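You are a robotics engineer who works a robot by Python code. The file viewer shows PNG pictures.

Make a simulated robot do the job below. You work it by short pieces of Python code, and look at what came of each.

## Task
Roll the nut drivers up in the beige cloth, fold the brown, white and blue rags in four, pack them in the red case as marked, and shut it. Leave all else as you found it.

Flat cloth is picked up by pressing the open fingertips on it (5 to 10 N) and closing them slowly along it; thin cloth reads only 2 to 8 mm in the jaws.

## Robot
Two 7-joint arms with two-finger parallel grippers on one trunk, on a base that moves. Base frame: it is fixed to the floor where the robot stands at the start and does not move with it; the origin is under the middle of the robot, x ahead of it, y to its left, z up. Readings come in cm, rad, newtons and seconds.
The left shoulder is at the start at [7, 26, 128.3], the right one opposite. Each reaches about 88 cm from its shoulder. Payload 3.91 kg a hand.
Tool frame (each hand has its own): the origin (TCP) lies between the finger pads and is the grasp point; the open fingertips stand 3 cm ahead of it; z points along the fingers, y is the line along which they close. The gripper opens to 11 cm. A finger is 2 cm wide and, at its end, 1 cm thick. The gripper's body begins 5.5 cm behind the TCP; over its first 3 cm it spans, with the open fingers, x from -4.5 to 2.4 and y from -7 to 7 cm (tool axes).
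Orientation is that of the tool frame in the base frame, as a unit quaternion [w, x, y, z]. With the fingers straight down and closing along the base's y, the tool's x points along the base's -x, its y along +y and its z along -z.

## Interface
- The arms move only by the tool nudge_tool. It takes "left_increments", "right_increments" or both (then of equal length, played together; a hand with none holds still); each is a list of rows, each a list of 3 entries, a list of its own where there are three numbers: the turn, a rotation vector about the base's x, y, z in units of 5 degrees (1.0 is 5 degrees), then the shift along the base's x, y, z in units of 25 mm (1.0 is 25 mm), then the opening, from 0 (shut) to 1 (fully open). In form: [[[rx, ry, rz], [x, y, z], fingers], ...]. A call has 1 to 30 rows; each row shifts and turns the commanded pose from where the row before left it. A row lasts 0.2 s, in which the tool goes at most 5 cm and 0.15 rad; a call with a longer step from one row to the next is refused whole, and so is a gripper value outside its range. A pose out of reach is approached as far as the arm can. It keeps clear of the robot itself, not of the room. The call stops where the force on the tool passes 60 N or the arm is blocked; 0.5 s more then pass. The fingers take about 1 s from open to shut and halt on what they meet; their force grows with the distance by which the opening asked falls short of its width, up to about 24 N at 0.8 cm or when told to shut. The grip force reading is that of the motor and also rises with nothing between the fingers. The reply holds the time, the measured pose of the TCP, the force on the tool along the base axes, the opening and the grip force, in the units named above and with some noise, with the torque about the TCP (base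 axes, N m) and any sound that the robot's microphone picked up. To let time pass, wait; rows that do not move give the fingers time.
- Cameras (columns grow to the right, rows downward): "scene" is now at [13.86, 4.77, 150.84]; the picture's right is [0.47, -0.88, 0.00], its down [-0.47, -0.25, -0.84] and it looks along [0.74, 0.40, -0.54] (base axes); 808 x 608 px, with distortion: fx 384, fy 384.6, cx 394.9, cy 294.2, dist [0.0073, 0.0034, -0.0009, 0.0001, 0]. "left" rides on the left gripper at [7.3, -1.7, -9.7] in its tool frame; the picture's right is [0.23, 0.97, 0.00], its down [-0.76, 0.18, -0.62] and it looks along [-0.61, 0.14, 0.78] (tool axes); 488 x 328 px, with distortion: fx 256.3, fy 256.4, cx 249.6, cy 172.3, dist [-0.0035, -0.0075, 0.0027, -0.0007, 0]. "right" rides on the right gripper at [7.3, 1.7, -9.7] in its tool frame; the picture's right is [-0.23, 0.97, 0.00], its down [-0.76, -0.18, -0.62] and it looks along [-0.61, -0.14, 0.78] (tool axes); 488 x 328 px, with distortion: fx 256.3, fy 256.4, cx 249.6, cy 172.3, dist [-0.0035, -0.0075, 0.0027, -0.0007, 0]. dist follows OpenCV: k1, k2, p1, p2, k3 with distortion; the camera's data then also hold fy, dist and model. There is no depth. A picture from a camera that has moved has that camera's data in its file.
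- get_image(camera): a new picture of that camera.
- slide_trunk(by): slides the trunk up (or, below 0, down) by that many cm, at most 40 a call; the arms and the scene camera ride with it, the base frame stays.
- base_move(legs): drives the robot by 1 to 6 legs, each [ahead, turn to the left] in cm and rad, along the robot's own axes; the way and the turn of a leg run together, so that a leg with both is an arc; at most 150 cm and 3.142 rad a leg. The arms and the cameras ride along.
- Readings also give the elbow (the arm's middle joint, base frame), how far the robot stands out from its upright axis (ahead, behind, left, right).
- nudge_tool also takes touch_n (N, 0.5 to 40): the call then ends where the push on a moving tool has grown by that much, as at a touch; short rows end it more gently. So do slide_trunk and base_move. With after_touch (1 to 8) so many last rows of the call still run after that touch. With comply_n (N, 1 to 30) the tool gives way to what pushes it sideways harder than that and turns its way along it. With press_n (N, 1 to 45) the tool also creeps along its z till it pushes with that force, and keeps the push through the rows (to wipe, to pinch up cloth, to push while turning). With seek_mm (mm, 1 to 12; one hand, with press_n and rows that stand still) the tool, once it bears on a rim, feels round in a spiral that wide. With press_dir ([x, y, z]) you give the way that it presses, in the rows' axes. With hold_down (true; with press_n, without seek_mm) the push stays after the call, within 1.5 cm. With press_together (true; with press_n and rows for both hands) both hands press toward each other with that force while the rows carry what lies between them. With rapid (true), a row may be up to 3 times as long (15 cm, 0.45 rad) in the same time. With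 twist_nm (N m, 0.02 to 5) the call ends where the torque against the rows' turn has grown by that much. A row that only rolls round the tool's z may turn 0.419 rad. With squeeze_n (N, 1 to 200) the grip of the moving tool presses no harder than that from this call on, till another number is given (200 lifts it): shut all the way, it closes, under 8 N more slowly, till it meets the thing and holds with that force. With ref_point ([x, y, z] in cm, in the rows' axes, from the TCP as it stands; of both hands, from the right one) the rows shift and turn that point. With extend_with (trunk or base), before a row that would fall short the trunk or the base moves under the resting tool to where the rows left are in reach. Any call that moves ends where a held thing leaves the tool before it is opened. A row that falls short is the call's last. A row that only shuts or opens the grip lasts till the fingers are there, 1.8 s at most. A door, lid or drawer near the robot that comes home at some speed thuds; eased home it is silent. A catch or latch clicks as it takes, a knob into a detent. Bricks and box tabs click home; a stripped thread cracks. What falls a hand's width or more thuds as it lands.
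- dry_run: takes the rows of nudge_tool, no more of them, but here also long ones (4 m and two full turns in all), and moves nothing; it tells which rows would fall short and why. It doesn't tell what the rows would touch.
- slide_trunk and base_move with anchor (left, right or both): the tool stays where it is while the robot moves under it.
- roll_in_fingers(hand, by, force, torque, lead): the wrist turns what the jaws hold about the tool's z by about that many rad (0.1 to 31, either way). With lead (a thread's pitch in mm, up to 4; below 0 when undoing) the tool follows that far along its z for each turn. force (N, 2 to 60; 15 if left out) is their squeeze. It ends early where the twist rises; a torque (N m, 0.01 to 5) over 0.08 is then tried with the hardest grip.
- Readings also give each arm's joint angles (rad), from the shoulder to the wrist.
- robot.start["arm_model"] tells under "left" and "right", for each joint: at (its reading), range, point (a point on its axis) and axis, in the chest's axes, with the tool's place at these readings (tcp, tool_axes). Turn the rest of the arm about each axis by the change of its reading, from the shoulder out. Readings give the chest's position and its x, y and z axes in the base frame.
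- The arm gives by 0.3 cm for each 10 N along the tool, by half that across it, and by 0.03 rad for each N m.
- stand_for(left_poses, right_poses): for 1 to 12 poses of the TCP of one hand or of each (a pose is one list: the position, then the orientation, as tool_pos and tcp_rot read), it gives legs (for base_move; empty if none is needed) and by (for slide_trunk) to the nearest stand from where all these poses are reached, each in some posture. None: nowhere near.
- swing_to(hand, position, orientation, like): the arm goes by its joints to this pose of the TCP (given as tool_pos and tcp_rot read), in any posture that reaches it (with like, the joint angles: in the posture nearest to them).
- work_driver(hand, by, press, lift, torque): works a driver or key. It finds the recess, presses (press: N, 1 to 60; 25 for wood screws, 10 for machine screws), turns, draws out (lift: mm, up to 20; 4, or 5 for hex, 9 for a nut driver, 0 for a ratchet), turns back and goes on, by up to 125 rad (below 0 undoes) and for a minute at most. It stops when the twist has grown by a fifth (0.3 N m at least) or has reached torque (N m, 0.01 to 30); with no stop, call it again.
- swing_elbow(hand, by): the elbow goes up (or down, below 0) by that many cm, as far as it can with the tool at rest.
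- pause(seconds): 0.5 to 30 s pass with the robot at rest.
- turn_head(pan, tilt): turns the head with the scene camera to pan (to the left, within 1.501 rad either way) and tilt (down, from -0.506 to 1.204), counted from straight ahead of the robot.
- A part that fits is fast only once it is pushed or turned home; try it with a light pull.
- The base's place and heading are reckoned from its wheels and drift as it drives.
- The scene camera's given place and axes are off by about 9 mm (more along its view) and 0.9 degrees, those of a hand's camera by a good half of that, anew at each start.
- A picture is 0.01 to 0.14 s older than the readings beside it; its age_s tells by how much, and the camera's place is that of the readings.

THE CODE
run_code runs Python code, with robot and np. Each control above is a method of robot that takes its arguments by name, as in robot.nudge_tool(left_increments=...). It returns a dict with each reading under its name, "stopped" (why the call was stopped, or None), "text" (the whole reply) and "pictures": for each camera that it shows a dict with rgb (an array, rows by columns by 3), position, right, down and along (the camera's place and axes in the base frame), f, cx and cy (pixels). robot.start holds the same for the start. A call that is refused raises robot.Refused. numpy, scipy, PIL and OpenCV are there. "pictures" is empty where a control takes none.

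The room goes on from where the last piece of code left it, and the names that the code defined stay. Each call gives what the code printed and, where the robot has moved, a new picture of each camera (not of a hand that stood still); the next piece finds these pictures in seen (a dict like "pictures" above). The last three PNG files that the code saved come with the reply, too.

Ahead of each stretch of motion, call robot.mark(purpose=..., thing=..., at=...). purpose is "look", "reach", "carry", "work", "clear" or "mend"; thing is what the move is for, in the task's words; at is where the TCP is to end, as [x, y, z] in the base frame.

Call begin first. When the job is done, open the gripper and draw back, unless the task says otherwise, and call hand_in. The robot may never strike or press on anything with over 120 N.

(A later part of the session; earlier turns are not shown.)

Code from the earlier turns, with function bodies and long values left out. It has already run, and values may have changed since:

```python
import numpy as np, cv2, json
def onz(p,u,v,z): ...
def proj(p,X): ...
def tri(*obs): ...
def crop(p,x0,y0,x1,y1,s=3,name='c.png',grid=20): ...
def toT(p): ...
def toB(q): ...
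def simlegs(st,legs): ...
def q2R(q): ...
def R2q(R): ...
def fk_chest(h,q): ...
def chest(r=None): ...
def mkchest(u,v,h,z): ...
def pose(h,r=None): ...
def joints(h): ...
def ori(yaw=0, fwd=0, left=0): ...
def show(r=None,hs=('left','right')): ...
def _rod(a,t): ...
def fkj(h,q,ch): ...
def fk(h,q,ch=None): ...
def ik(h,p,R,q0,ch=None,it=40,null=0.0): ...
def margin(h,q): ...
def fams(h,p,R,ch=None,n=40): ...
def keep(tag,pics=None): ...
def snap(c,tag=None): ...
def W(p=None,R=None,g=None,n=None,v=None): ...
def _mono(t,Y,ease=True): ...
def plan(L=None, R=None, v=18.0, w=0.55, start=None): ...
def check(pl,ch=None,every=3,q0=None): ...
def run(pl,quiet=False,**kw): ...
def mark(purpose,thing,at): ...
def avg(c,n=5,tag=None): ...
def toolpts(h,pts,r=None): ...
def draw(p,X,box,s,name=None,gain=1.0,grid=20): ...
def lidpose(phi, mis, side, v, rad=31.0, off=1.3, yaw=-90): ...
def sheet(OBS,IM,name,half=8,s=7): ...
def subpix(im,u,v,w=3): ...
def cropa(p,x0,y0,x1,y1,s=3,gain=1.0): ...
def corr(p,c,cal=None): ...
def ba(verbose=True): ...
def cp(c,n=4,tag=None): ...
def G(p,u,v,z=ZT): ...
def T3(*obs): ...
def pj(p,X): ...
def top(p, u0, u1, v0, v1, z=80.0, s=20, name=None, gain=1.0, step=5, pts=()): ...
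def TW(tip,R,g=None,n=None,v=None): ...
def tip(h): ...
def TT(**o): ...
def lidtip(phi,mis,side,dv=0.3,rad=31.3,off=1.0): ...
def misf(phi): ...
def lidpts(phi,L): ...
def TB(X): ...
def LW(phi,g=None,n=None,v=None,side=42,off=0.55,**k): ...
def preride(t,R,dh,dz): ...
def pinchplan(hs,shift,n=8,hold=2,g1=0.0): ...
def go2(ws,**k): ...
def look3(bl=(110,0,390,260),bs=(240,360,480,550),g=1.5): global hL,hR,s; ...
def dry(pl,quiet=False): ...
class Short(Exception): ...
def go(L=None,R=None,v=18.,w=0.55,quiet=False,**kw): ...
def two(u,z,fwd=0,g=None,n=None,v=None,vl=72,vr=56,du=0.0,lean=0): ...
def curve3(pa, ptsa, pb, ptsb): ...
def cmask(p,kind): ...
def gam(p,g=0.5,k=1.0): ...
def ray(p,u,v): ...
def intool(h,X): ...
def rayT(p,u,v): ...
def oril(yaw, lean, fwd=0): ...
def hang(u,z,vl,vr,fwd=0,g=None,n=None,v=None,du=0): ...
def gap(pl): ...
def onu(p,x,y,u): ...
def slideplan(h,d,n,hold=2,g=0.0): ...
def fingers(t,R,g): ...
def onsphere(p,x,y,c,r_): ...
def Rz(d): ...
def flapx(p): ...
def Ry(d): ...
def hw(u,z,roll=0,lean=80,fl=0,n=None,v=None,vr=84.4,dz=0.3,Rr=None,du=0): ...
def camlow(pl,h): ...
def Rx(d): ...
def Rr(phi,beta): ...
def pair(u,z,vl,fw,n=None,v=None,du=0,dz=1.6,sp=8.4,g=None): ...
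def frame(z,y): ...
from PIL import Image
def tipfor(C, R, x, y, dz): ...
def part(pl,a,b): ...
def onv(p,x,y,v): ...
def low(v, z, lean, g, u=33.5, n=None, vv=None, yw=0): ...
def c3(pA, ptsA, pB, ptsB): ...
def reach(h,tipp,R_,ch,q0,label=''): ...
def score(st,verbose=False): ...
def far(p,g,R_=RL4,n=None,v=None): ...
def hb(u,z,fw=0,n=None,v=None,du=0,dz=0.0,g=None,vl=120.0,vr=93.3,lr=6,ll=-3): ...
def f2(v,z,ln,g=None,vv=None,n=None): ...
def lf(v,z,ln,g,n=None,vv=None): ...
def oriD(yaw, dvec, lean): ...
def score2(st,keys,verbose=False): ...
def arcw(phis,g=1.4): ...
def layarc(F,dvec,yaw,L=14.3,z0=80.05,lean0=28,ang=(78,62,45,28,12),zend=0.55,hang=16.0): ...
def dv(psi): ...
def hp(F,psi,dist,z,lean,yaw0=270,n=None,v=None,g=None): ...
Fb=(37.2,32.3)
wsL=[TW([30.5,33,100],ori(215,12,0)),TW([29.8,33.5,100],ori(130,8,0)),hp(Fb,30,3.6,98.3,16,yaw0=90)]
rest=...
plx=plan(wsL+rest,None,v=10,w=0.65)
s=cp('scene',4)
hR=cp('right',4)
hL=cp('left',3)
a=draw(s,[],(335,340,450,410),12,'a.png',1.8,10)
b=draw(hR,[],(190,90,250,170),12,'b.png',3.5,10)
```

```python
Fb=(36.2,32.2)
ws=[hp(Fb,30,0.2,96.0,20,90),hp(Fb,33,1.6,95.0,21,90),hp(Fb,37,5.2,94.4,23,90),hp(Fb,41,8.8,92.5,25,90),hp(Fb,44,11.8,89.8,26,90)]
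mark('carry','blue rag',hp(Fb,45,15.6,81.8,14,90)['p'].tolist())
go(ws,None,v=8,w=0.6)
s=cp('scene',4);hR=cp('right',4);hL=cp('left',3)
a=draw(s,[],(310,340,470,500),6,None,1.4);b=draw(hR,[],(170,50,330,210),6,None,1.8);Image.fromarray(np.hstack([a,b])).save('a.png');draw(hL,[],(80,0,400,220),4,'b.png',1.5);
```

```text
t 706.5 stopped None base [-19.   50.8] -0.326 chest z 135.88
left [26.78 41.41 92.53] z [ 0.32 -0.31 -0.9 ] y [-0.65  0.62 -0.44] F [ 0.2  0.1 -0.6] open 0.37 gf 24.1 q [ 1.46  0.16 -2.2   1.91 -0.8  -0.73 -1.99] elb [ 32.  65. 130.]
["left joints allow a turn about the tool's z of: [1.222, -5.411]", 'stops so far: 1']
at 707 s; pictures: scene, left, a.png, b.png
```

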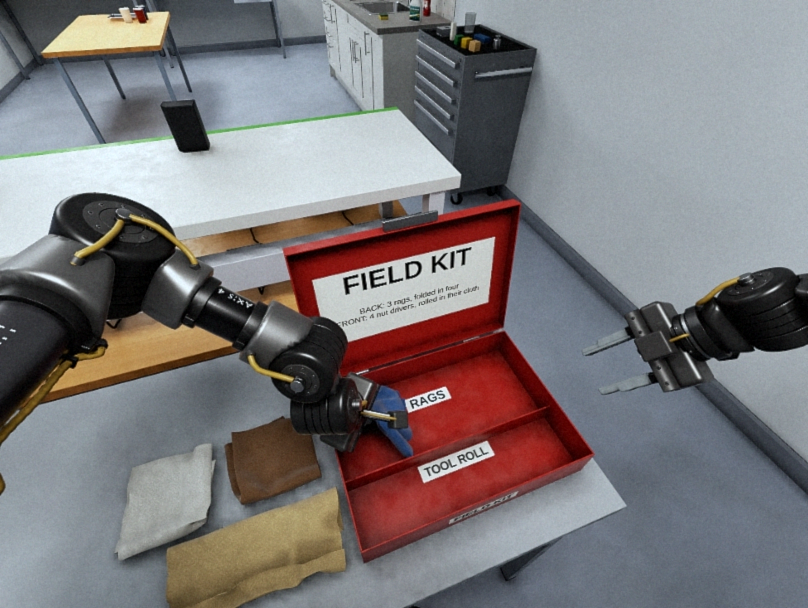

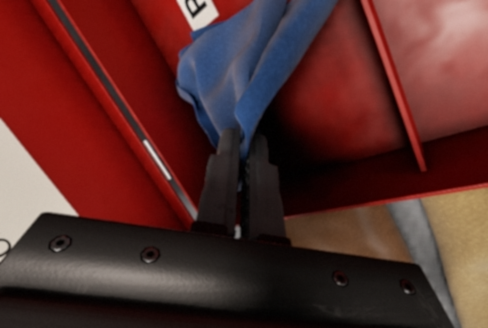

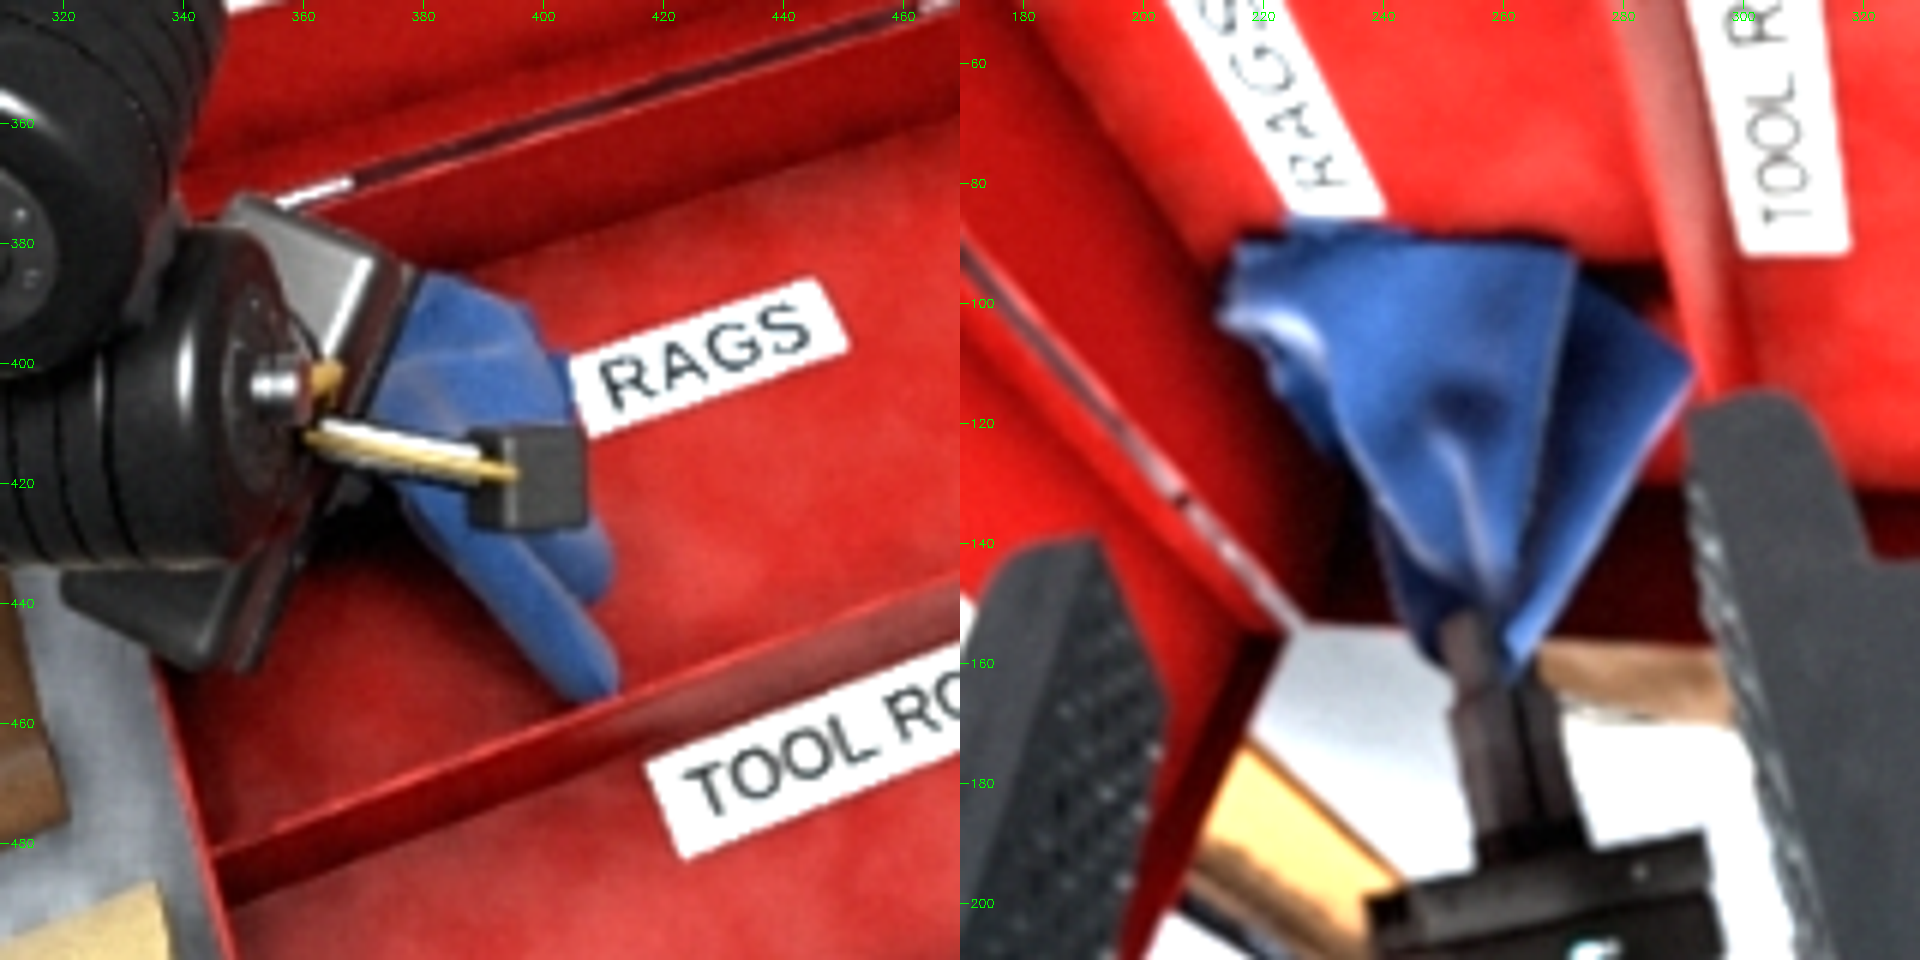

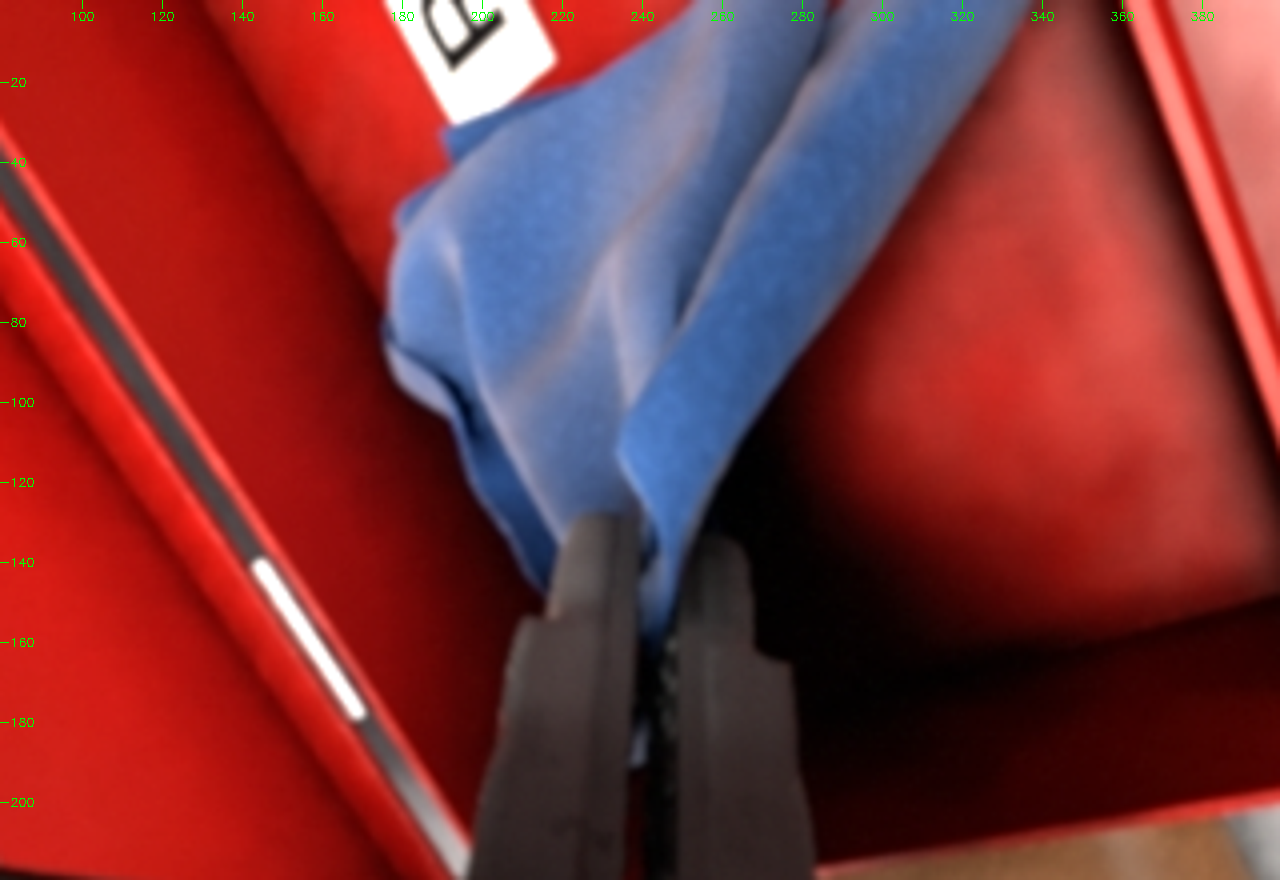

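```python
print('c1',T3((s,397,391),(hR,215,90),(hL,178.5,53)))
print('c2',T3((s,404,398.5),(hR,224,85.5),(hL,190.5,31.5)))
print('far',T3((s,381,385),(hR,212,102),(hL,176,84)))
print('wing low',T3((s,410,456),(hR,292,111)),'wing top',T3((s,410,438),(hR,272,92)))
print(tip('left'))
a=top(hR,16,42,26,50,80.6,30,None,1.7);b=top(hL,16,42,26,50,80.6,30,None,1.5);Image.fromarray(np.hstack([a,b])).save('a.png')
```

```text
c1 (array([35.78, 32.15, 81.03]), [0.18, 0.07, 0.13])
c2 (array([33.63, 31.28, 80.75]), [0.09, 0.03, 0.11])
far (array([37.52, 34.82, 81.85]), [0.45, 0.03, 0.46])
wing low (array([20.49, 34.82, 83.86]), [0.04, 0.04]) wing top (array([24.65, 33.16, 80.97]), [0.18, 0.18])
[27.72998149 40.49099425 89.83734516]
at 707 s; pictures: a.png
```

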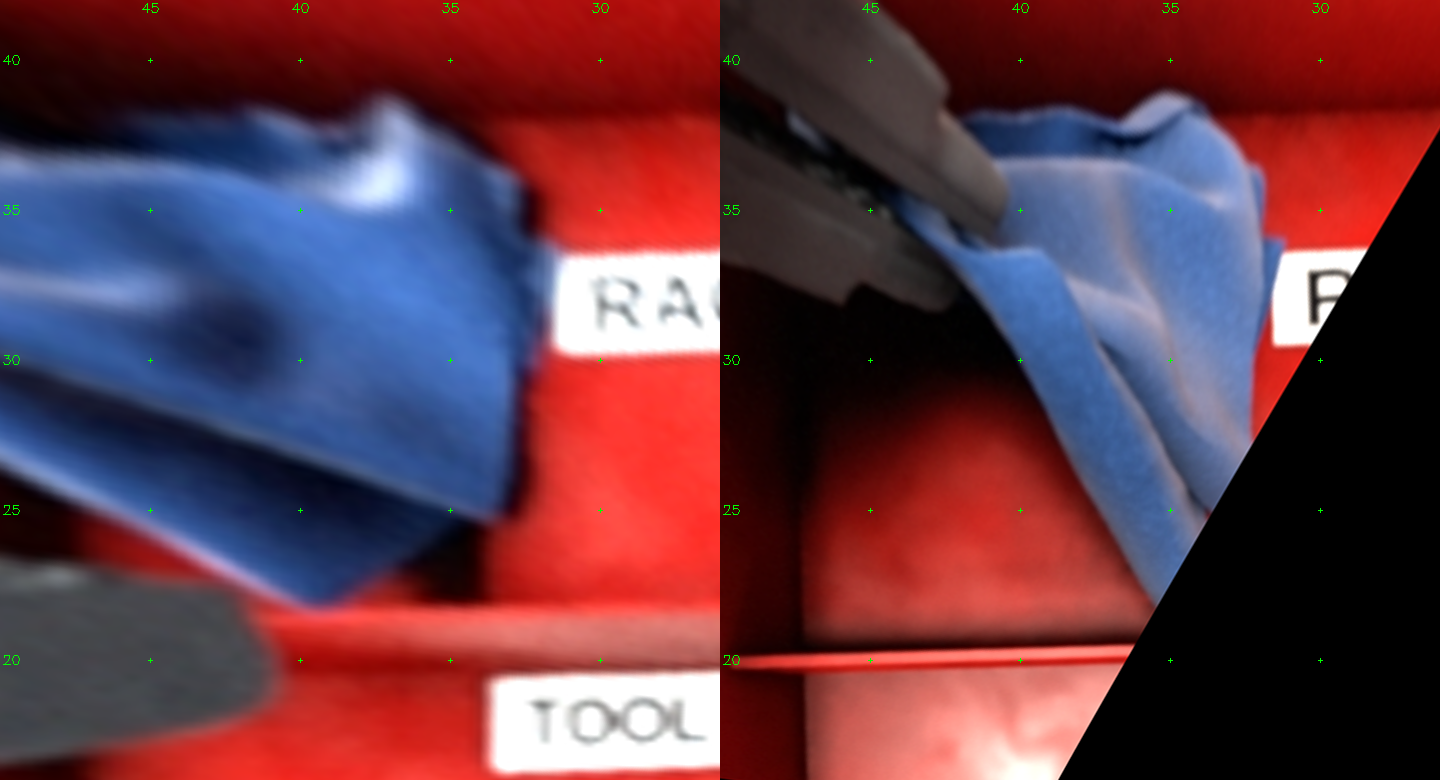

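```python
ws=[hp(Fb,45,14.0,86.8,23,90),hp(Fb,46,15.4,84,17,90),hp(Fb,46,16.0,82.3,14,90)]
go(ws,None,v=7,w=0.5)
s=cp('scene',4);hR=cp('right',4);hL=cp('left',3)
a=top(hR,16,42,26,50,80.8,30,None,1.7);b=top(hL,16,42,26,50,80.8,30,None,1.7);Image.fromarray(np.hstack([a,b])).save('a.png')
a=draw(s,[],(310,350,470,510),6,None,1.4);b=draw(hR,[],(170,50,330,210),6,None,1.8);Image.fromarray(np.hstack([a,b])).save('b.png');draw(hL,[],(0,0,400,220),4,'c.png',1.6);
```

```text
t 708.5 stopped None base [-19.   50.8] -0.326 chest z 135.87
left [24.58 44.26 85.14] z [ 0.17 -0.18 -0.97] y [-0.68  0.69 -0.25] F [ 0.6 -0.1  0.4] open 0.4 gf 24.1 q [ 1.31  0.17 -2.19  1.74 -0.8  -0.57 -2.15] elb [ 31.  66. 124.]
["left joints allow a turn about the tool's z of: [1.047, -5.585]", 'stops so far: 1']
at 709 s; pictures: scene, left, a.png, b.png, c.png
```

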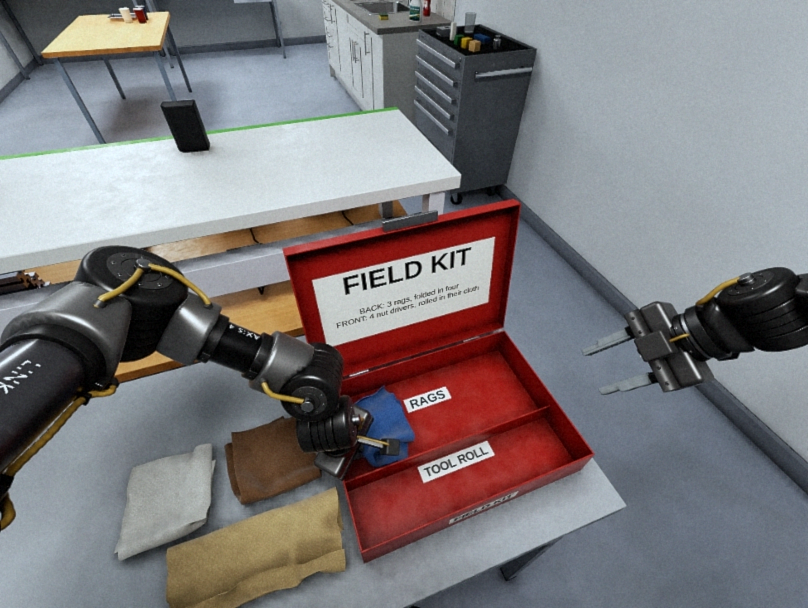

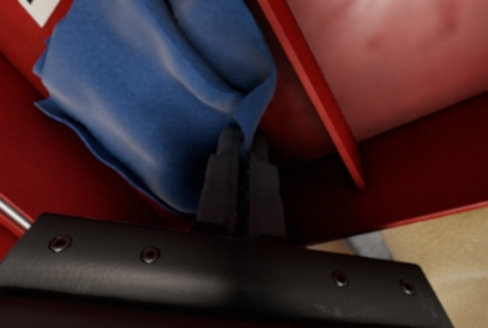

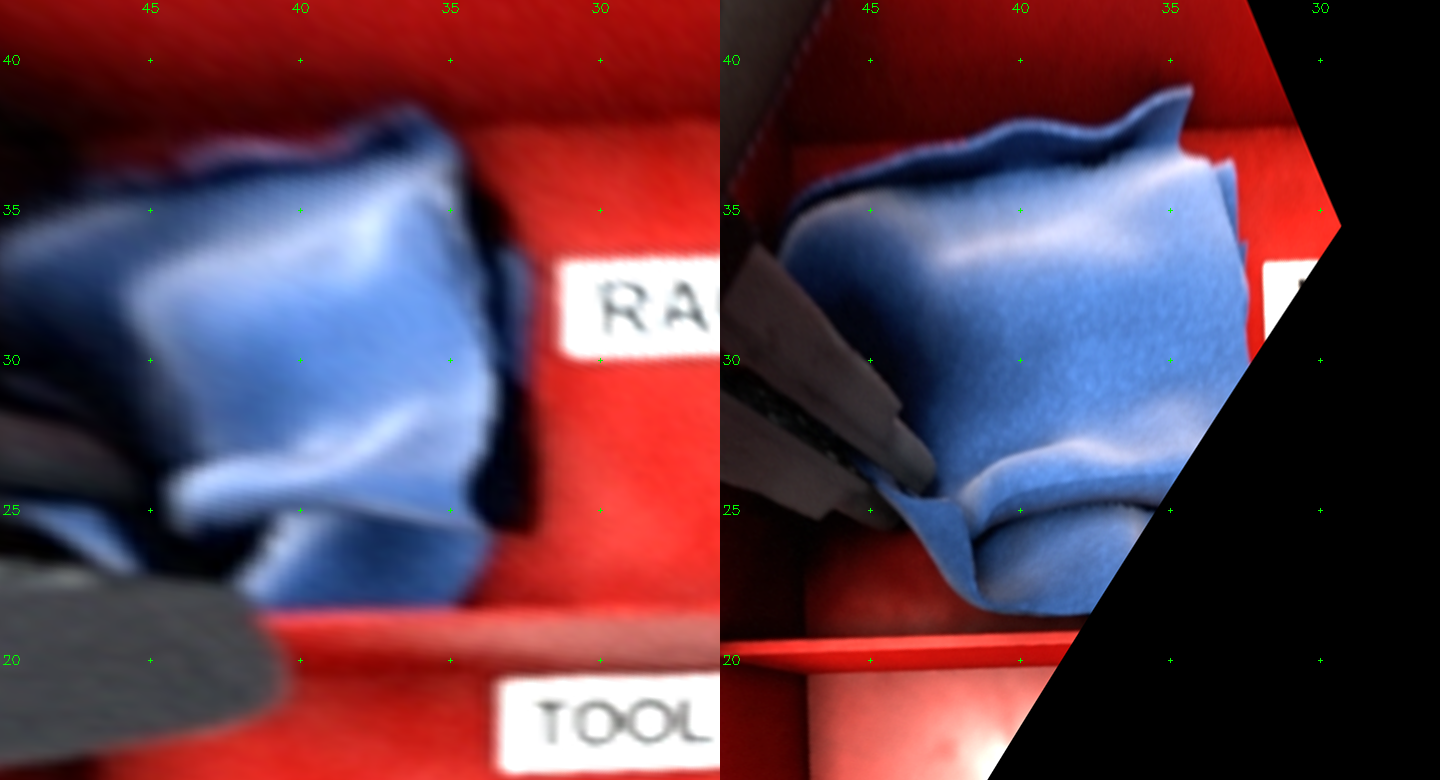

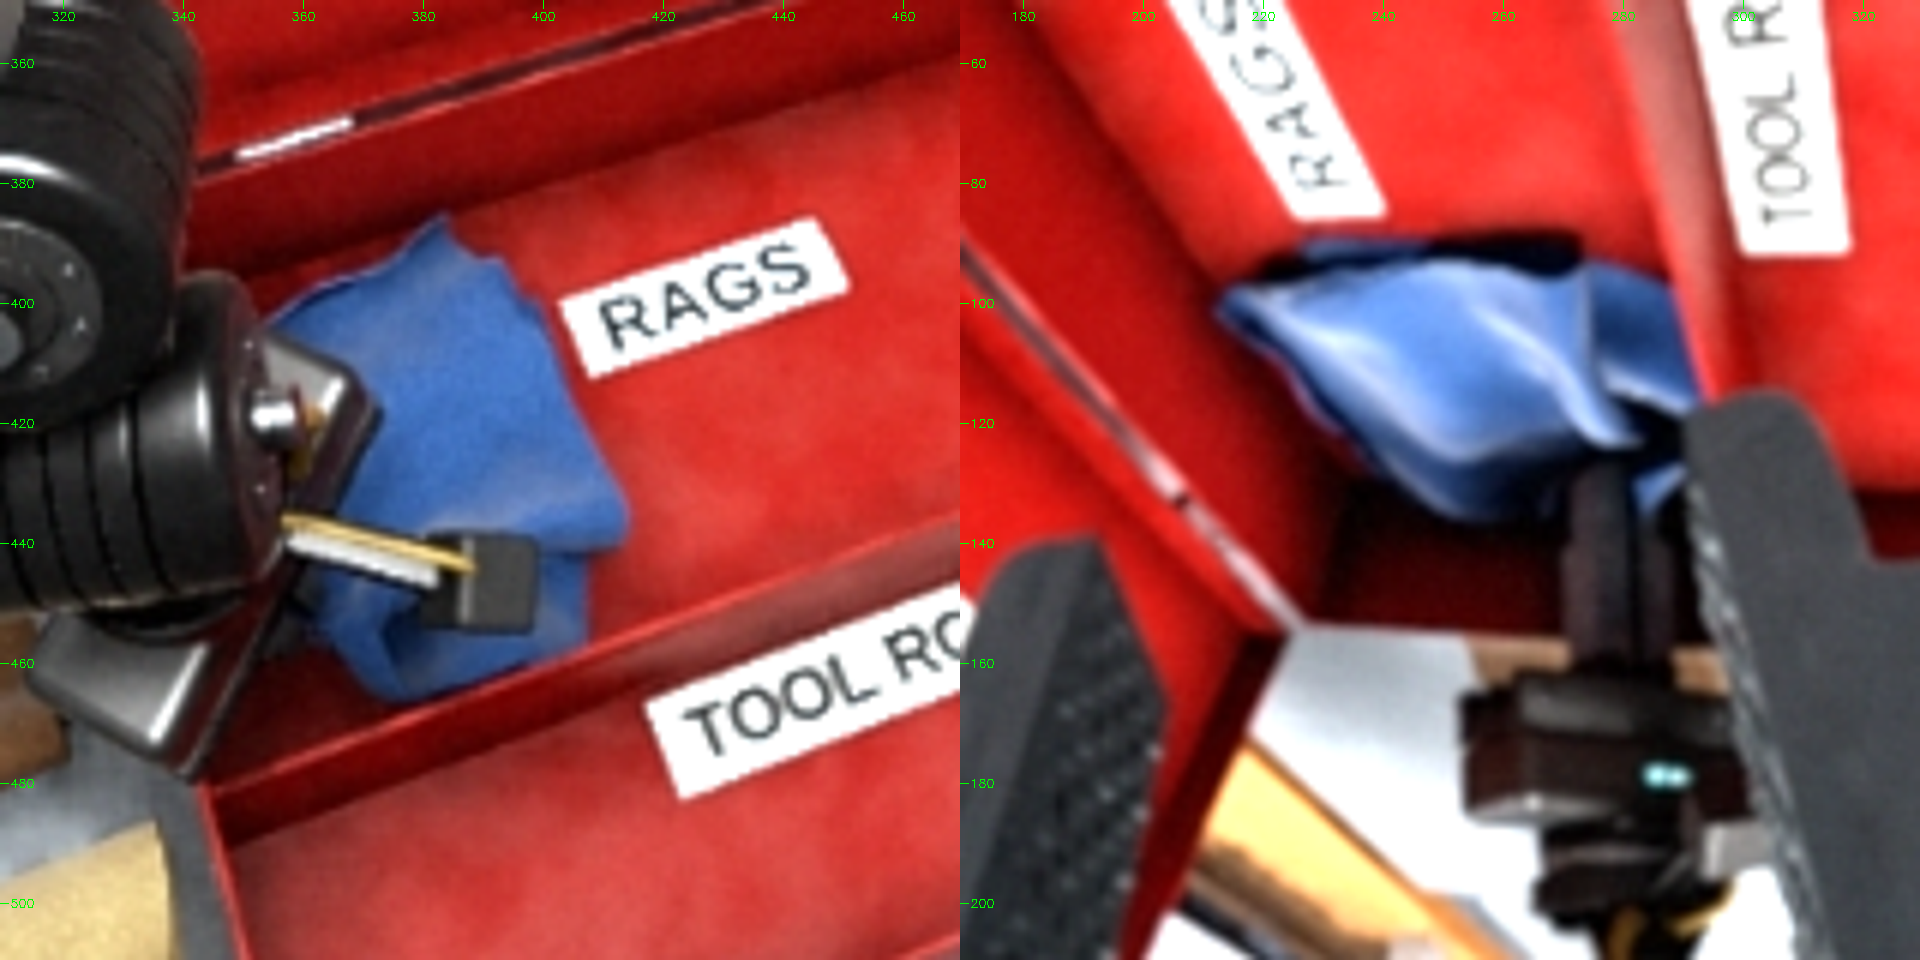

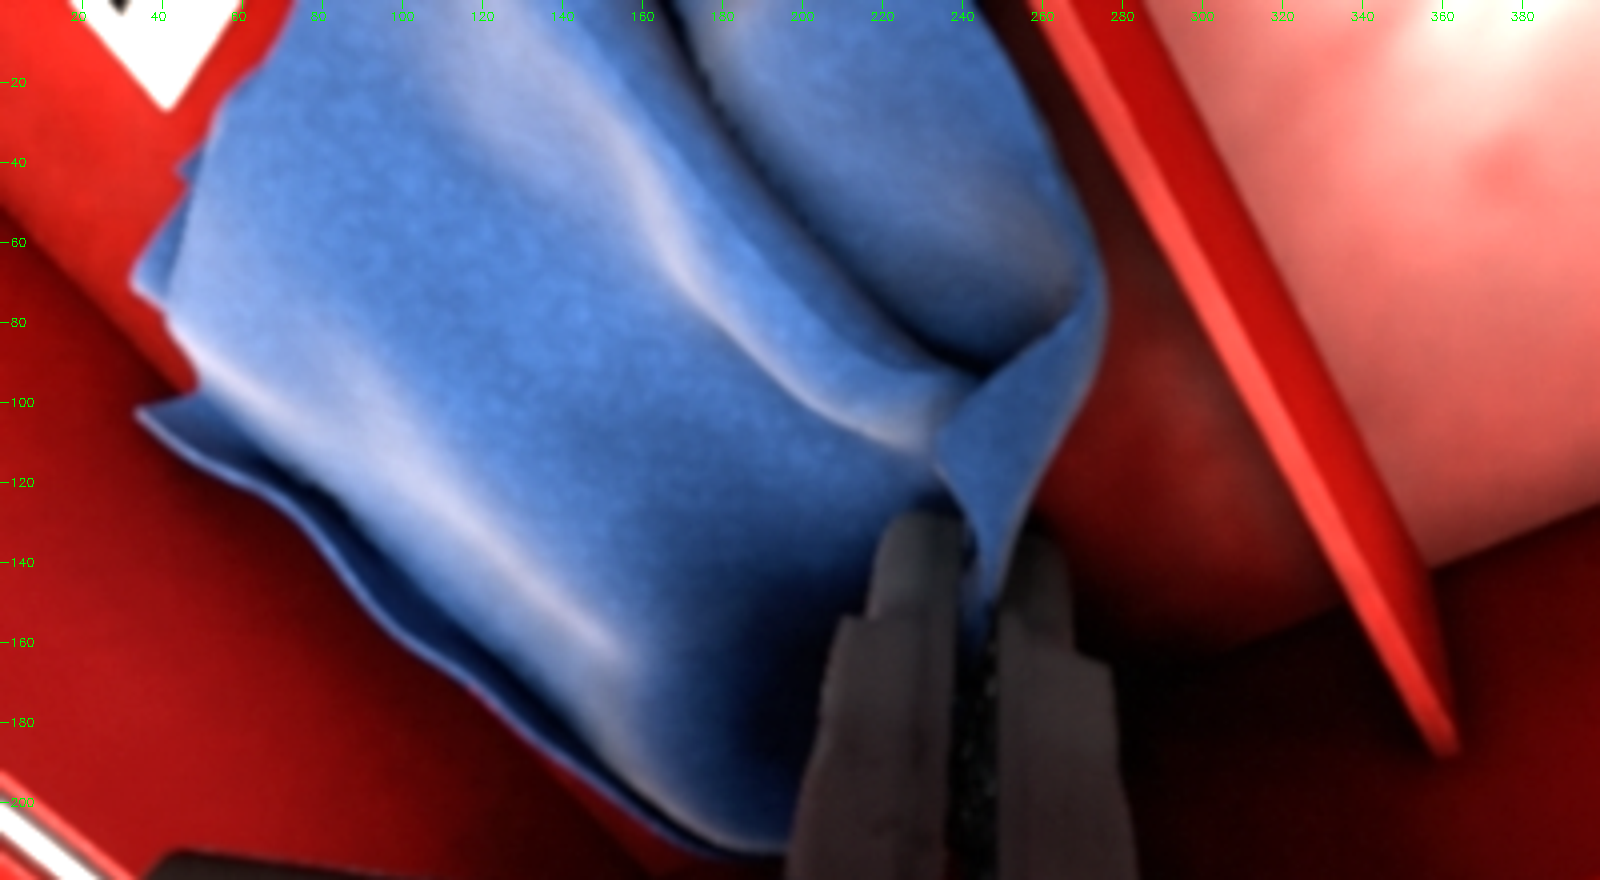

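```python
R14=oriD(44,dv(46),14)
ws=[TW([24.8,44.0,82.3],R14,1.7,n=3),TW([23.7,44.4,83.0],R14,1.7,n=2),TW([22.4,44.7,85.3],oriD(44,dv(46),16),1.7,n=2),TW([21,46,93],oriD(55,dv(46),10),3.0)]
mark('clear','blue rag',ws[-1]['p'].tolist())
go(ws,None,v=10,w=0.5)
s=cp('scene',4);hR=cp('right',4);hL=cp('left',3)
a=top(hR,16,42,26,50,80.8,30,None,1.7);b=top(hL,16,42,26,50,80.8,30,None,1.5);Image.fromarray(np.hstack([a,b])).save('a.png')
a=draw(s,[],(310,350,470,510),6,None,1.4);b=draw(hR,[],(170,50,330,210),6,None,1.8);Image.fromarray(np.hstack([a,b])).save('b.png');draw(hL,[],(0,0,400,220),4,'c.png',1.4);
```

```text
t 711.3 stopped None base [-19.   50.8] -0.326 chest z 135.87
left [20.7  46.39 95.94] z [ 0.12 -0.12 -0.99] y [-0.81  0.57 -0.17] F [ 0.4  0.2 -0.1] open 3.04 gf 0.0 q [ 1.51  0.17 -2.07  2.09 -1.11 -0.47 -1.57] elb [ 33.  65. 132.]
["left joints allow a turn about the tool's z of: [1.396, -4.538]", 'stops so far: 1']
at 711 s; pictures: scene, left, a.png, b.png, c.png
```

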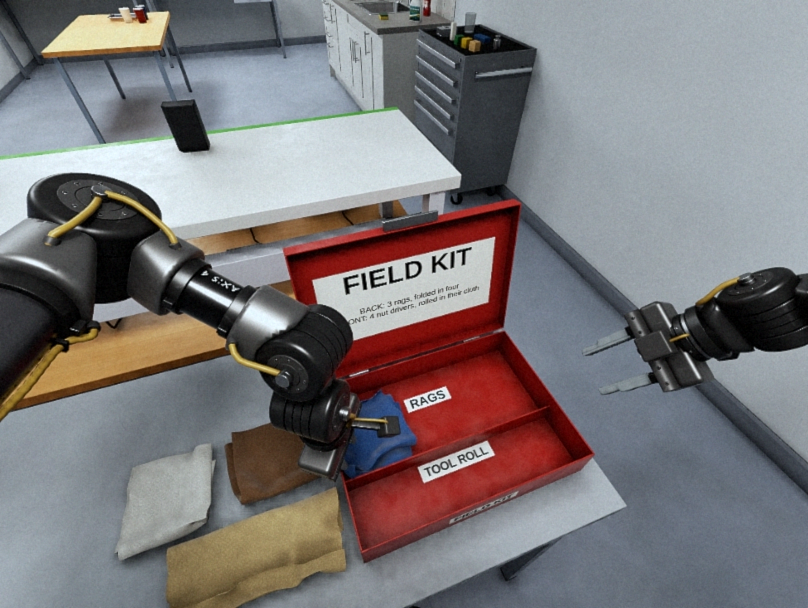

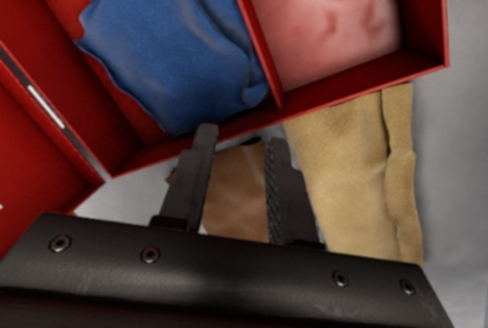

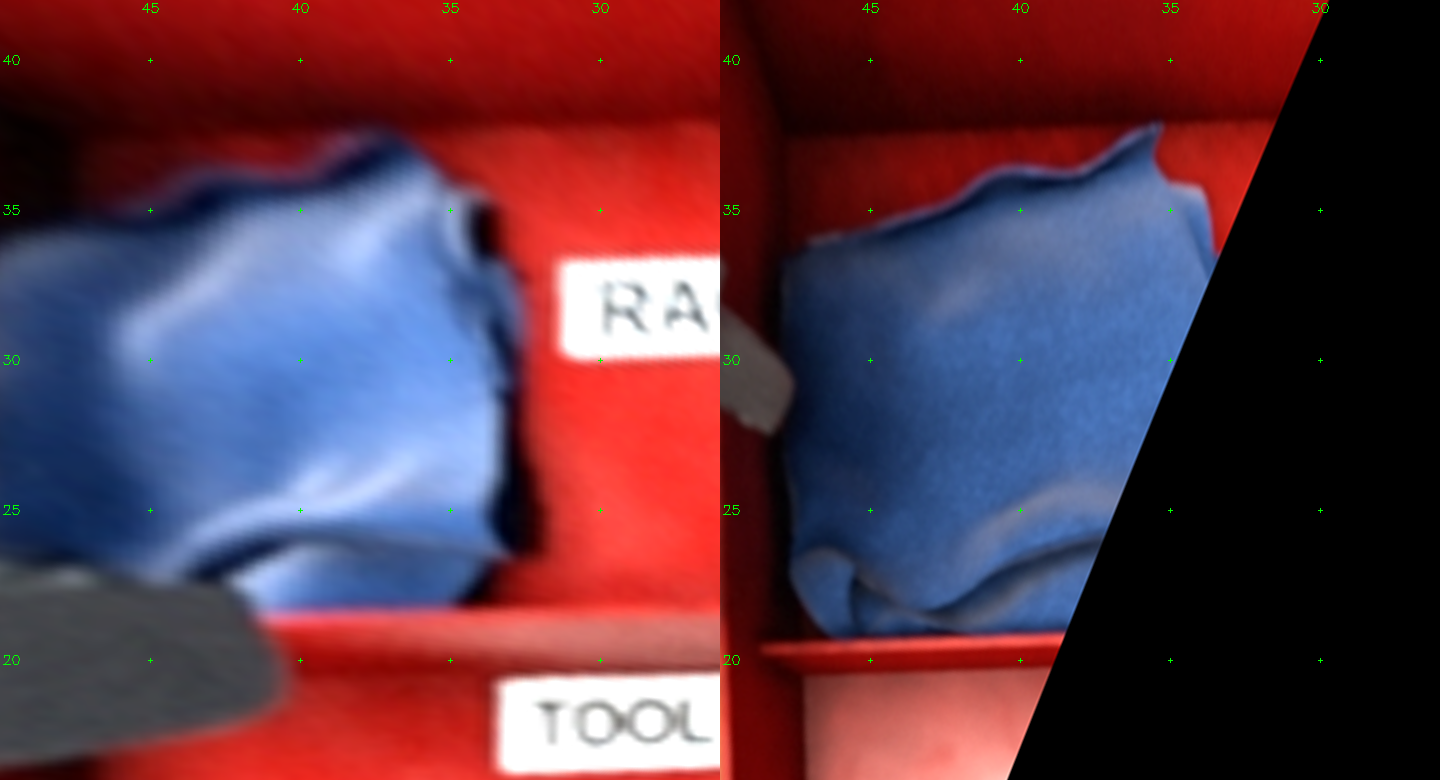

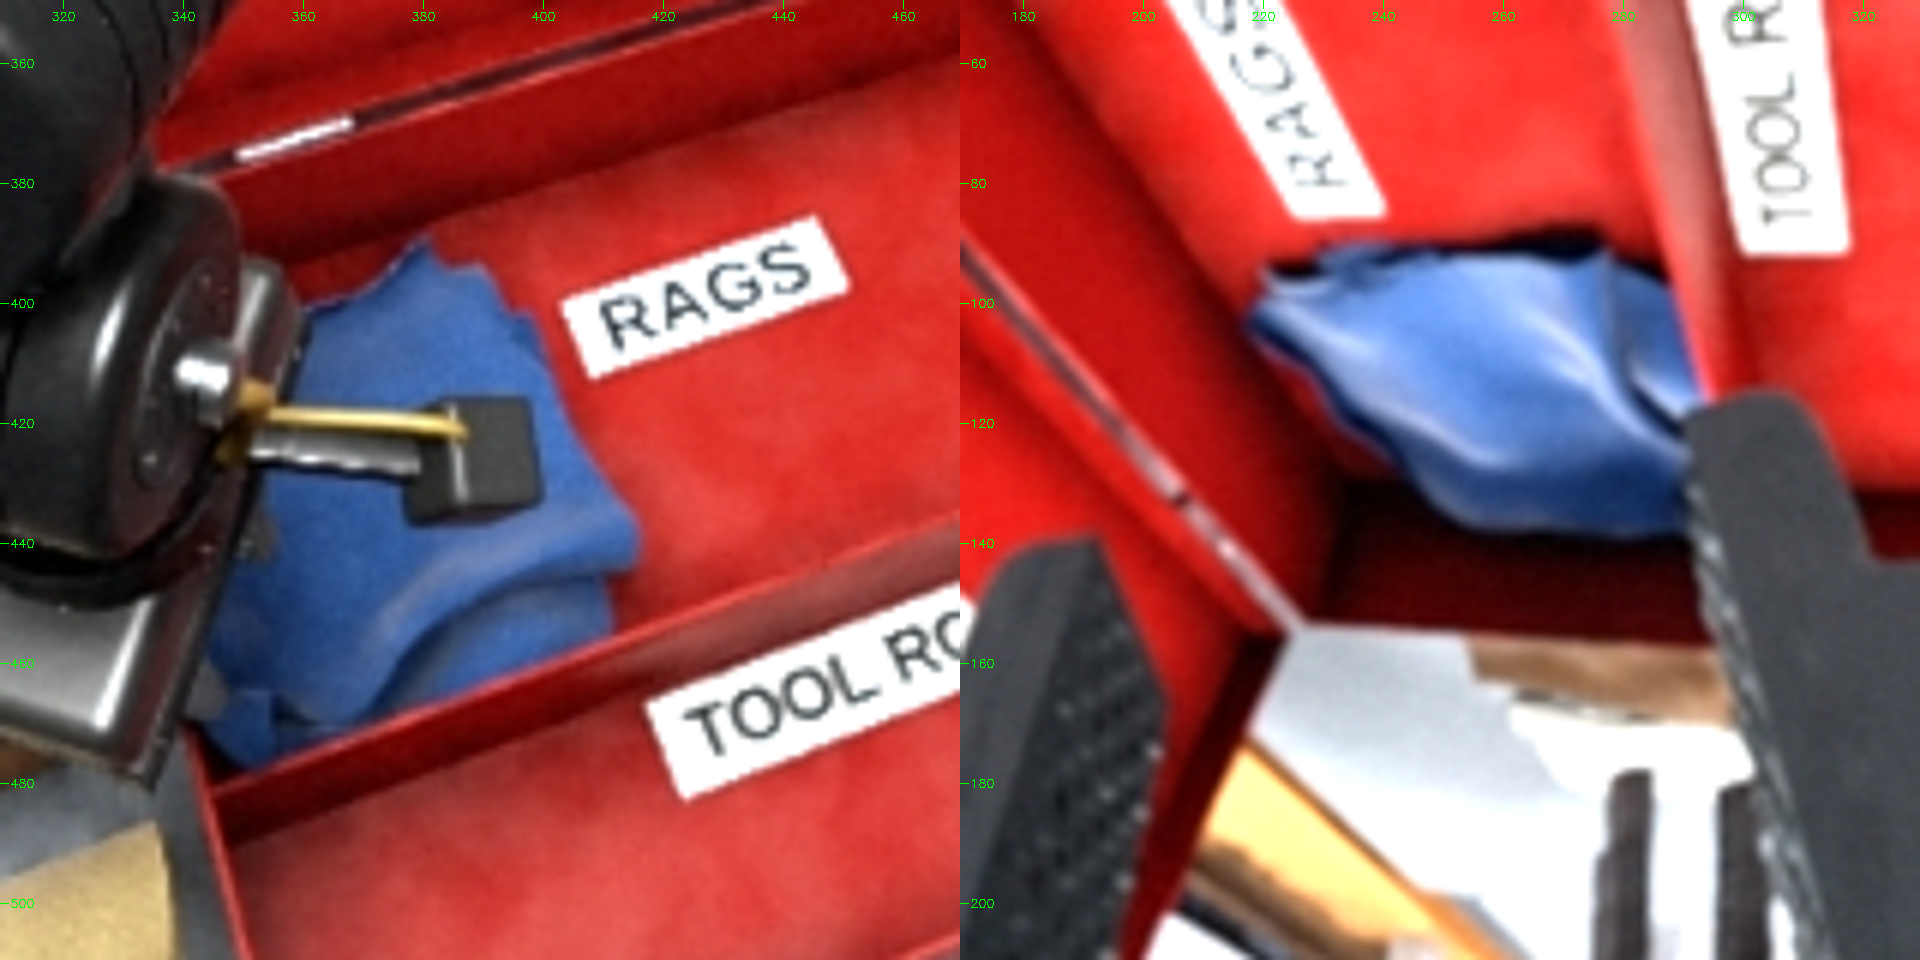

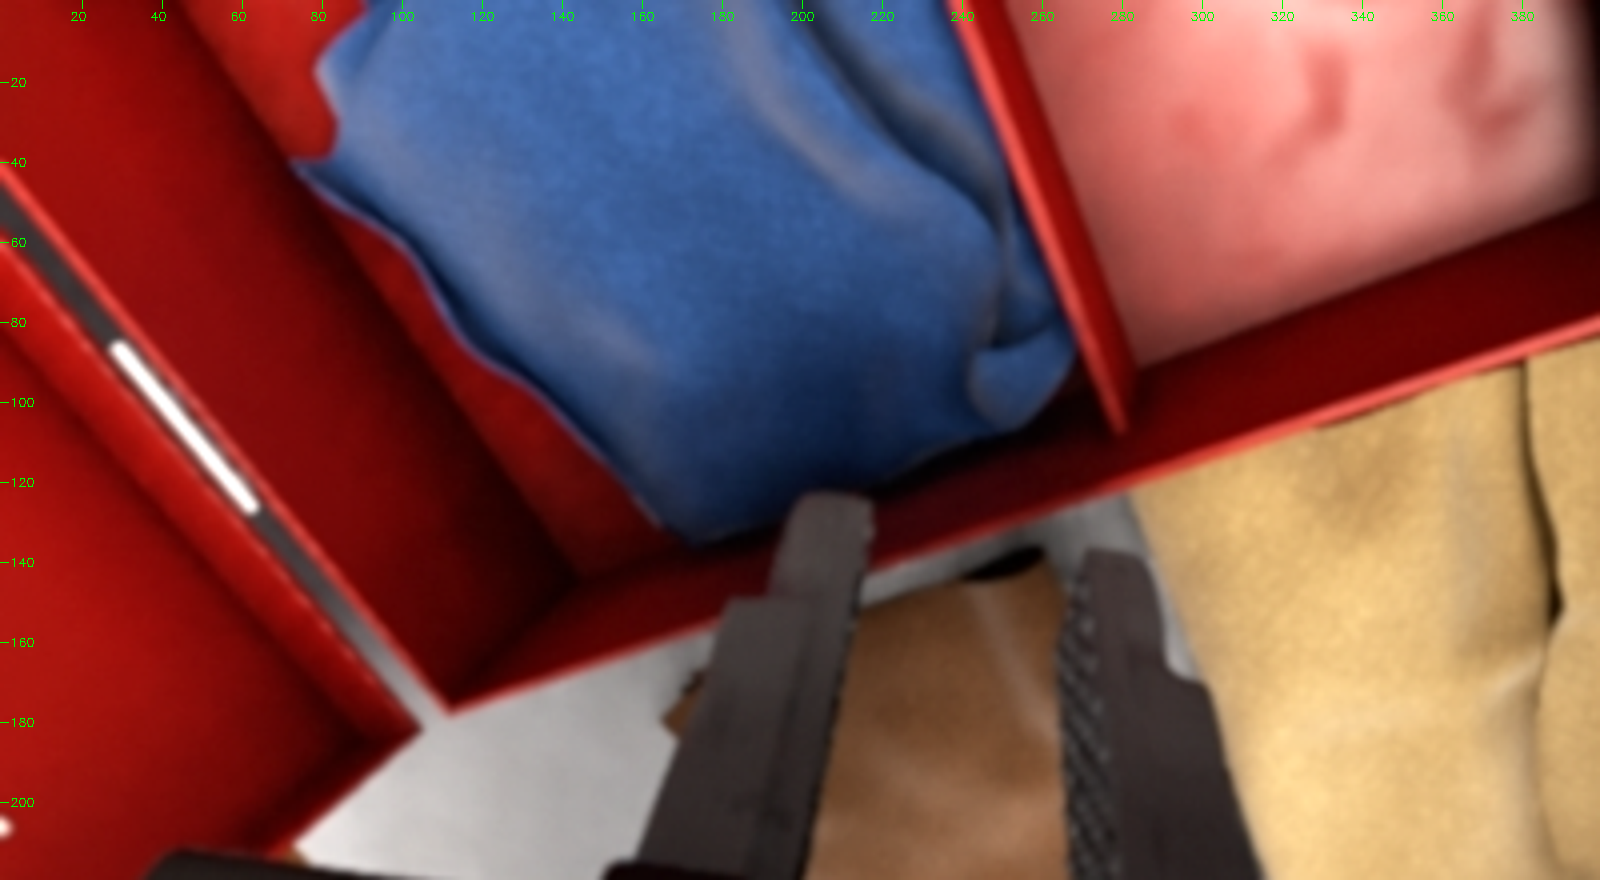

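```python
s=cp('scene',6)
a=top(s,4,26,44,82,81.0,40,'a.png',1.15)
draw(s,[],(150,470,370,608),8,'b.png',1.15)
draw(hL,[],(260,60,460,280),6,'c.png',1.3);
```

```text
at 711 s; pictures: a.png, b.png, c.png
```

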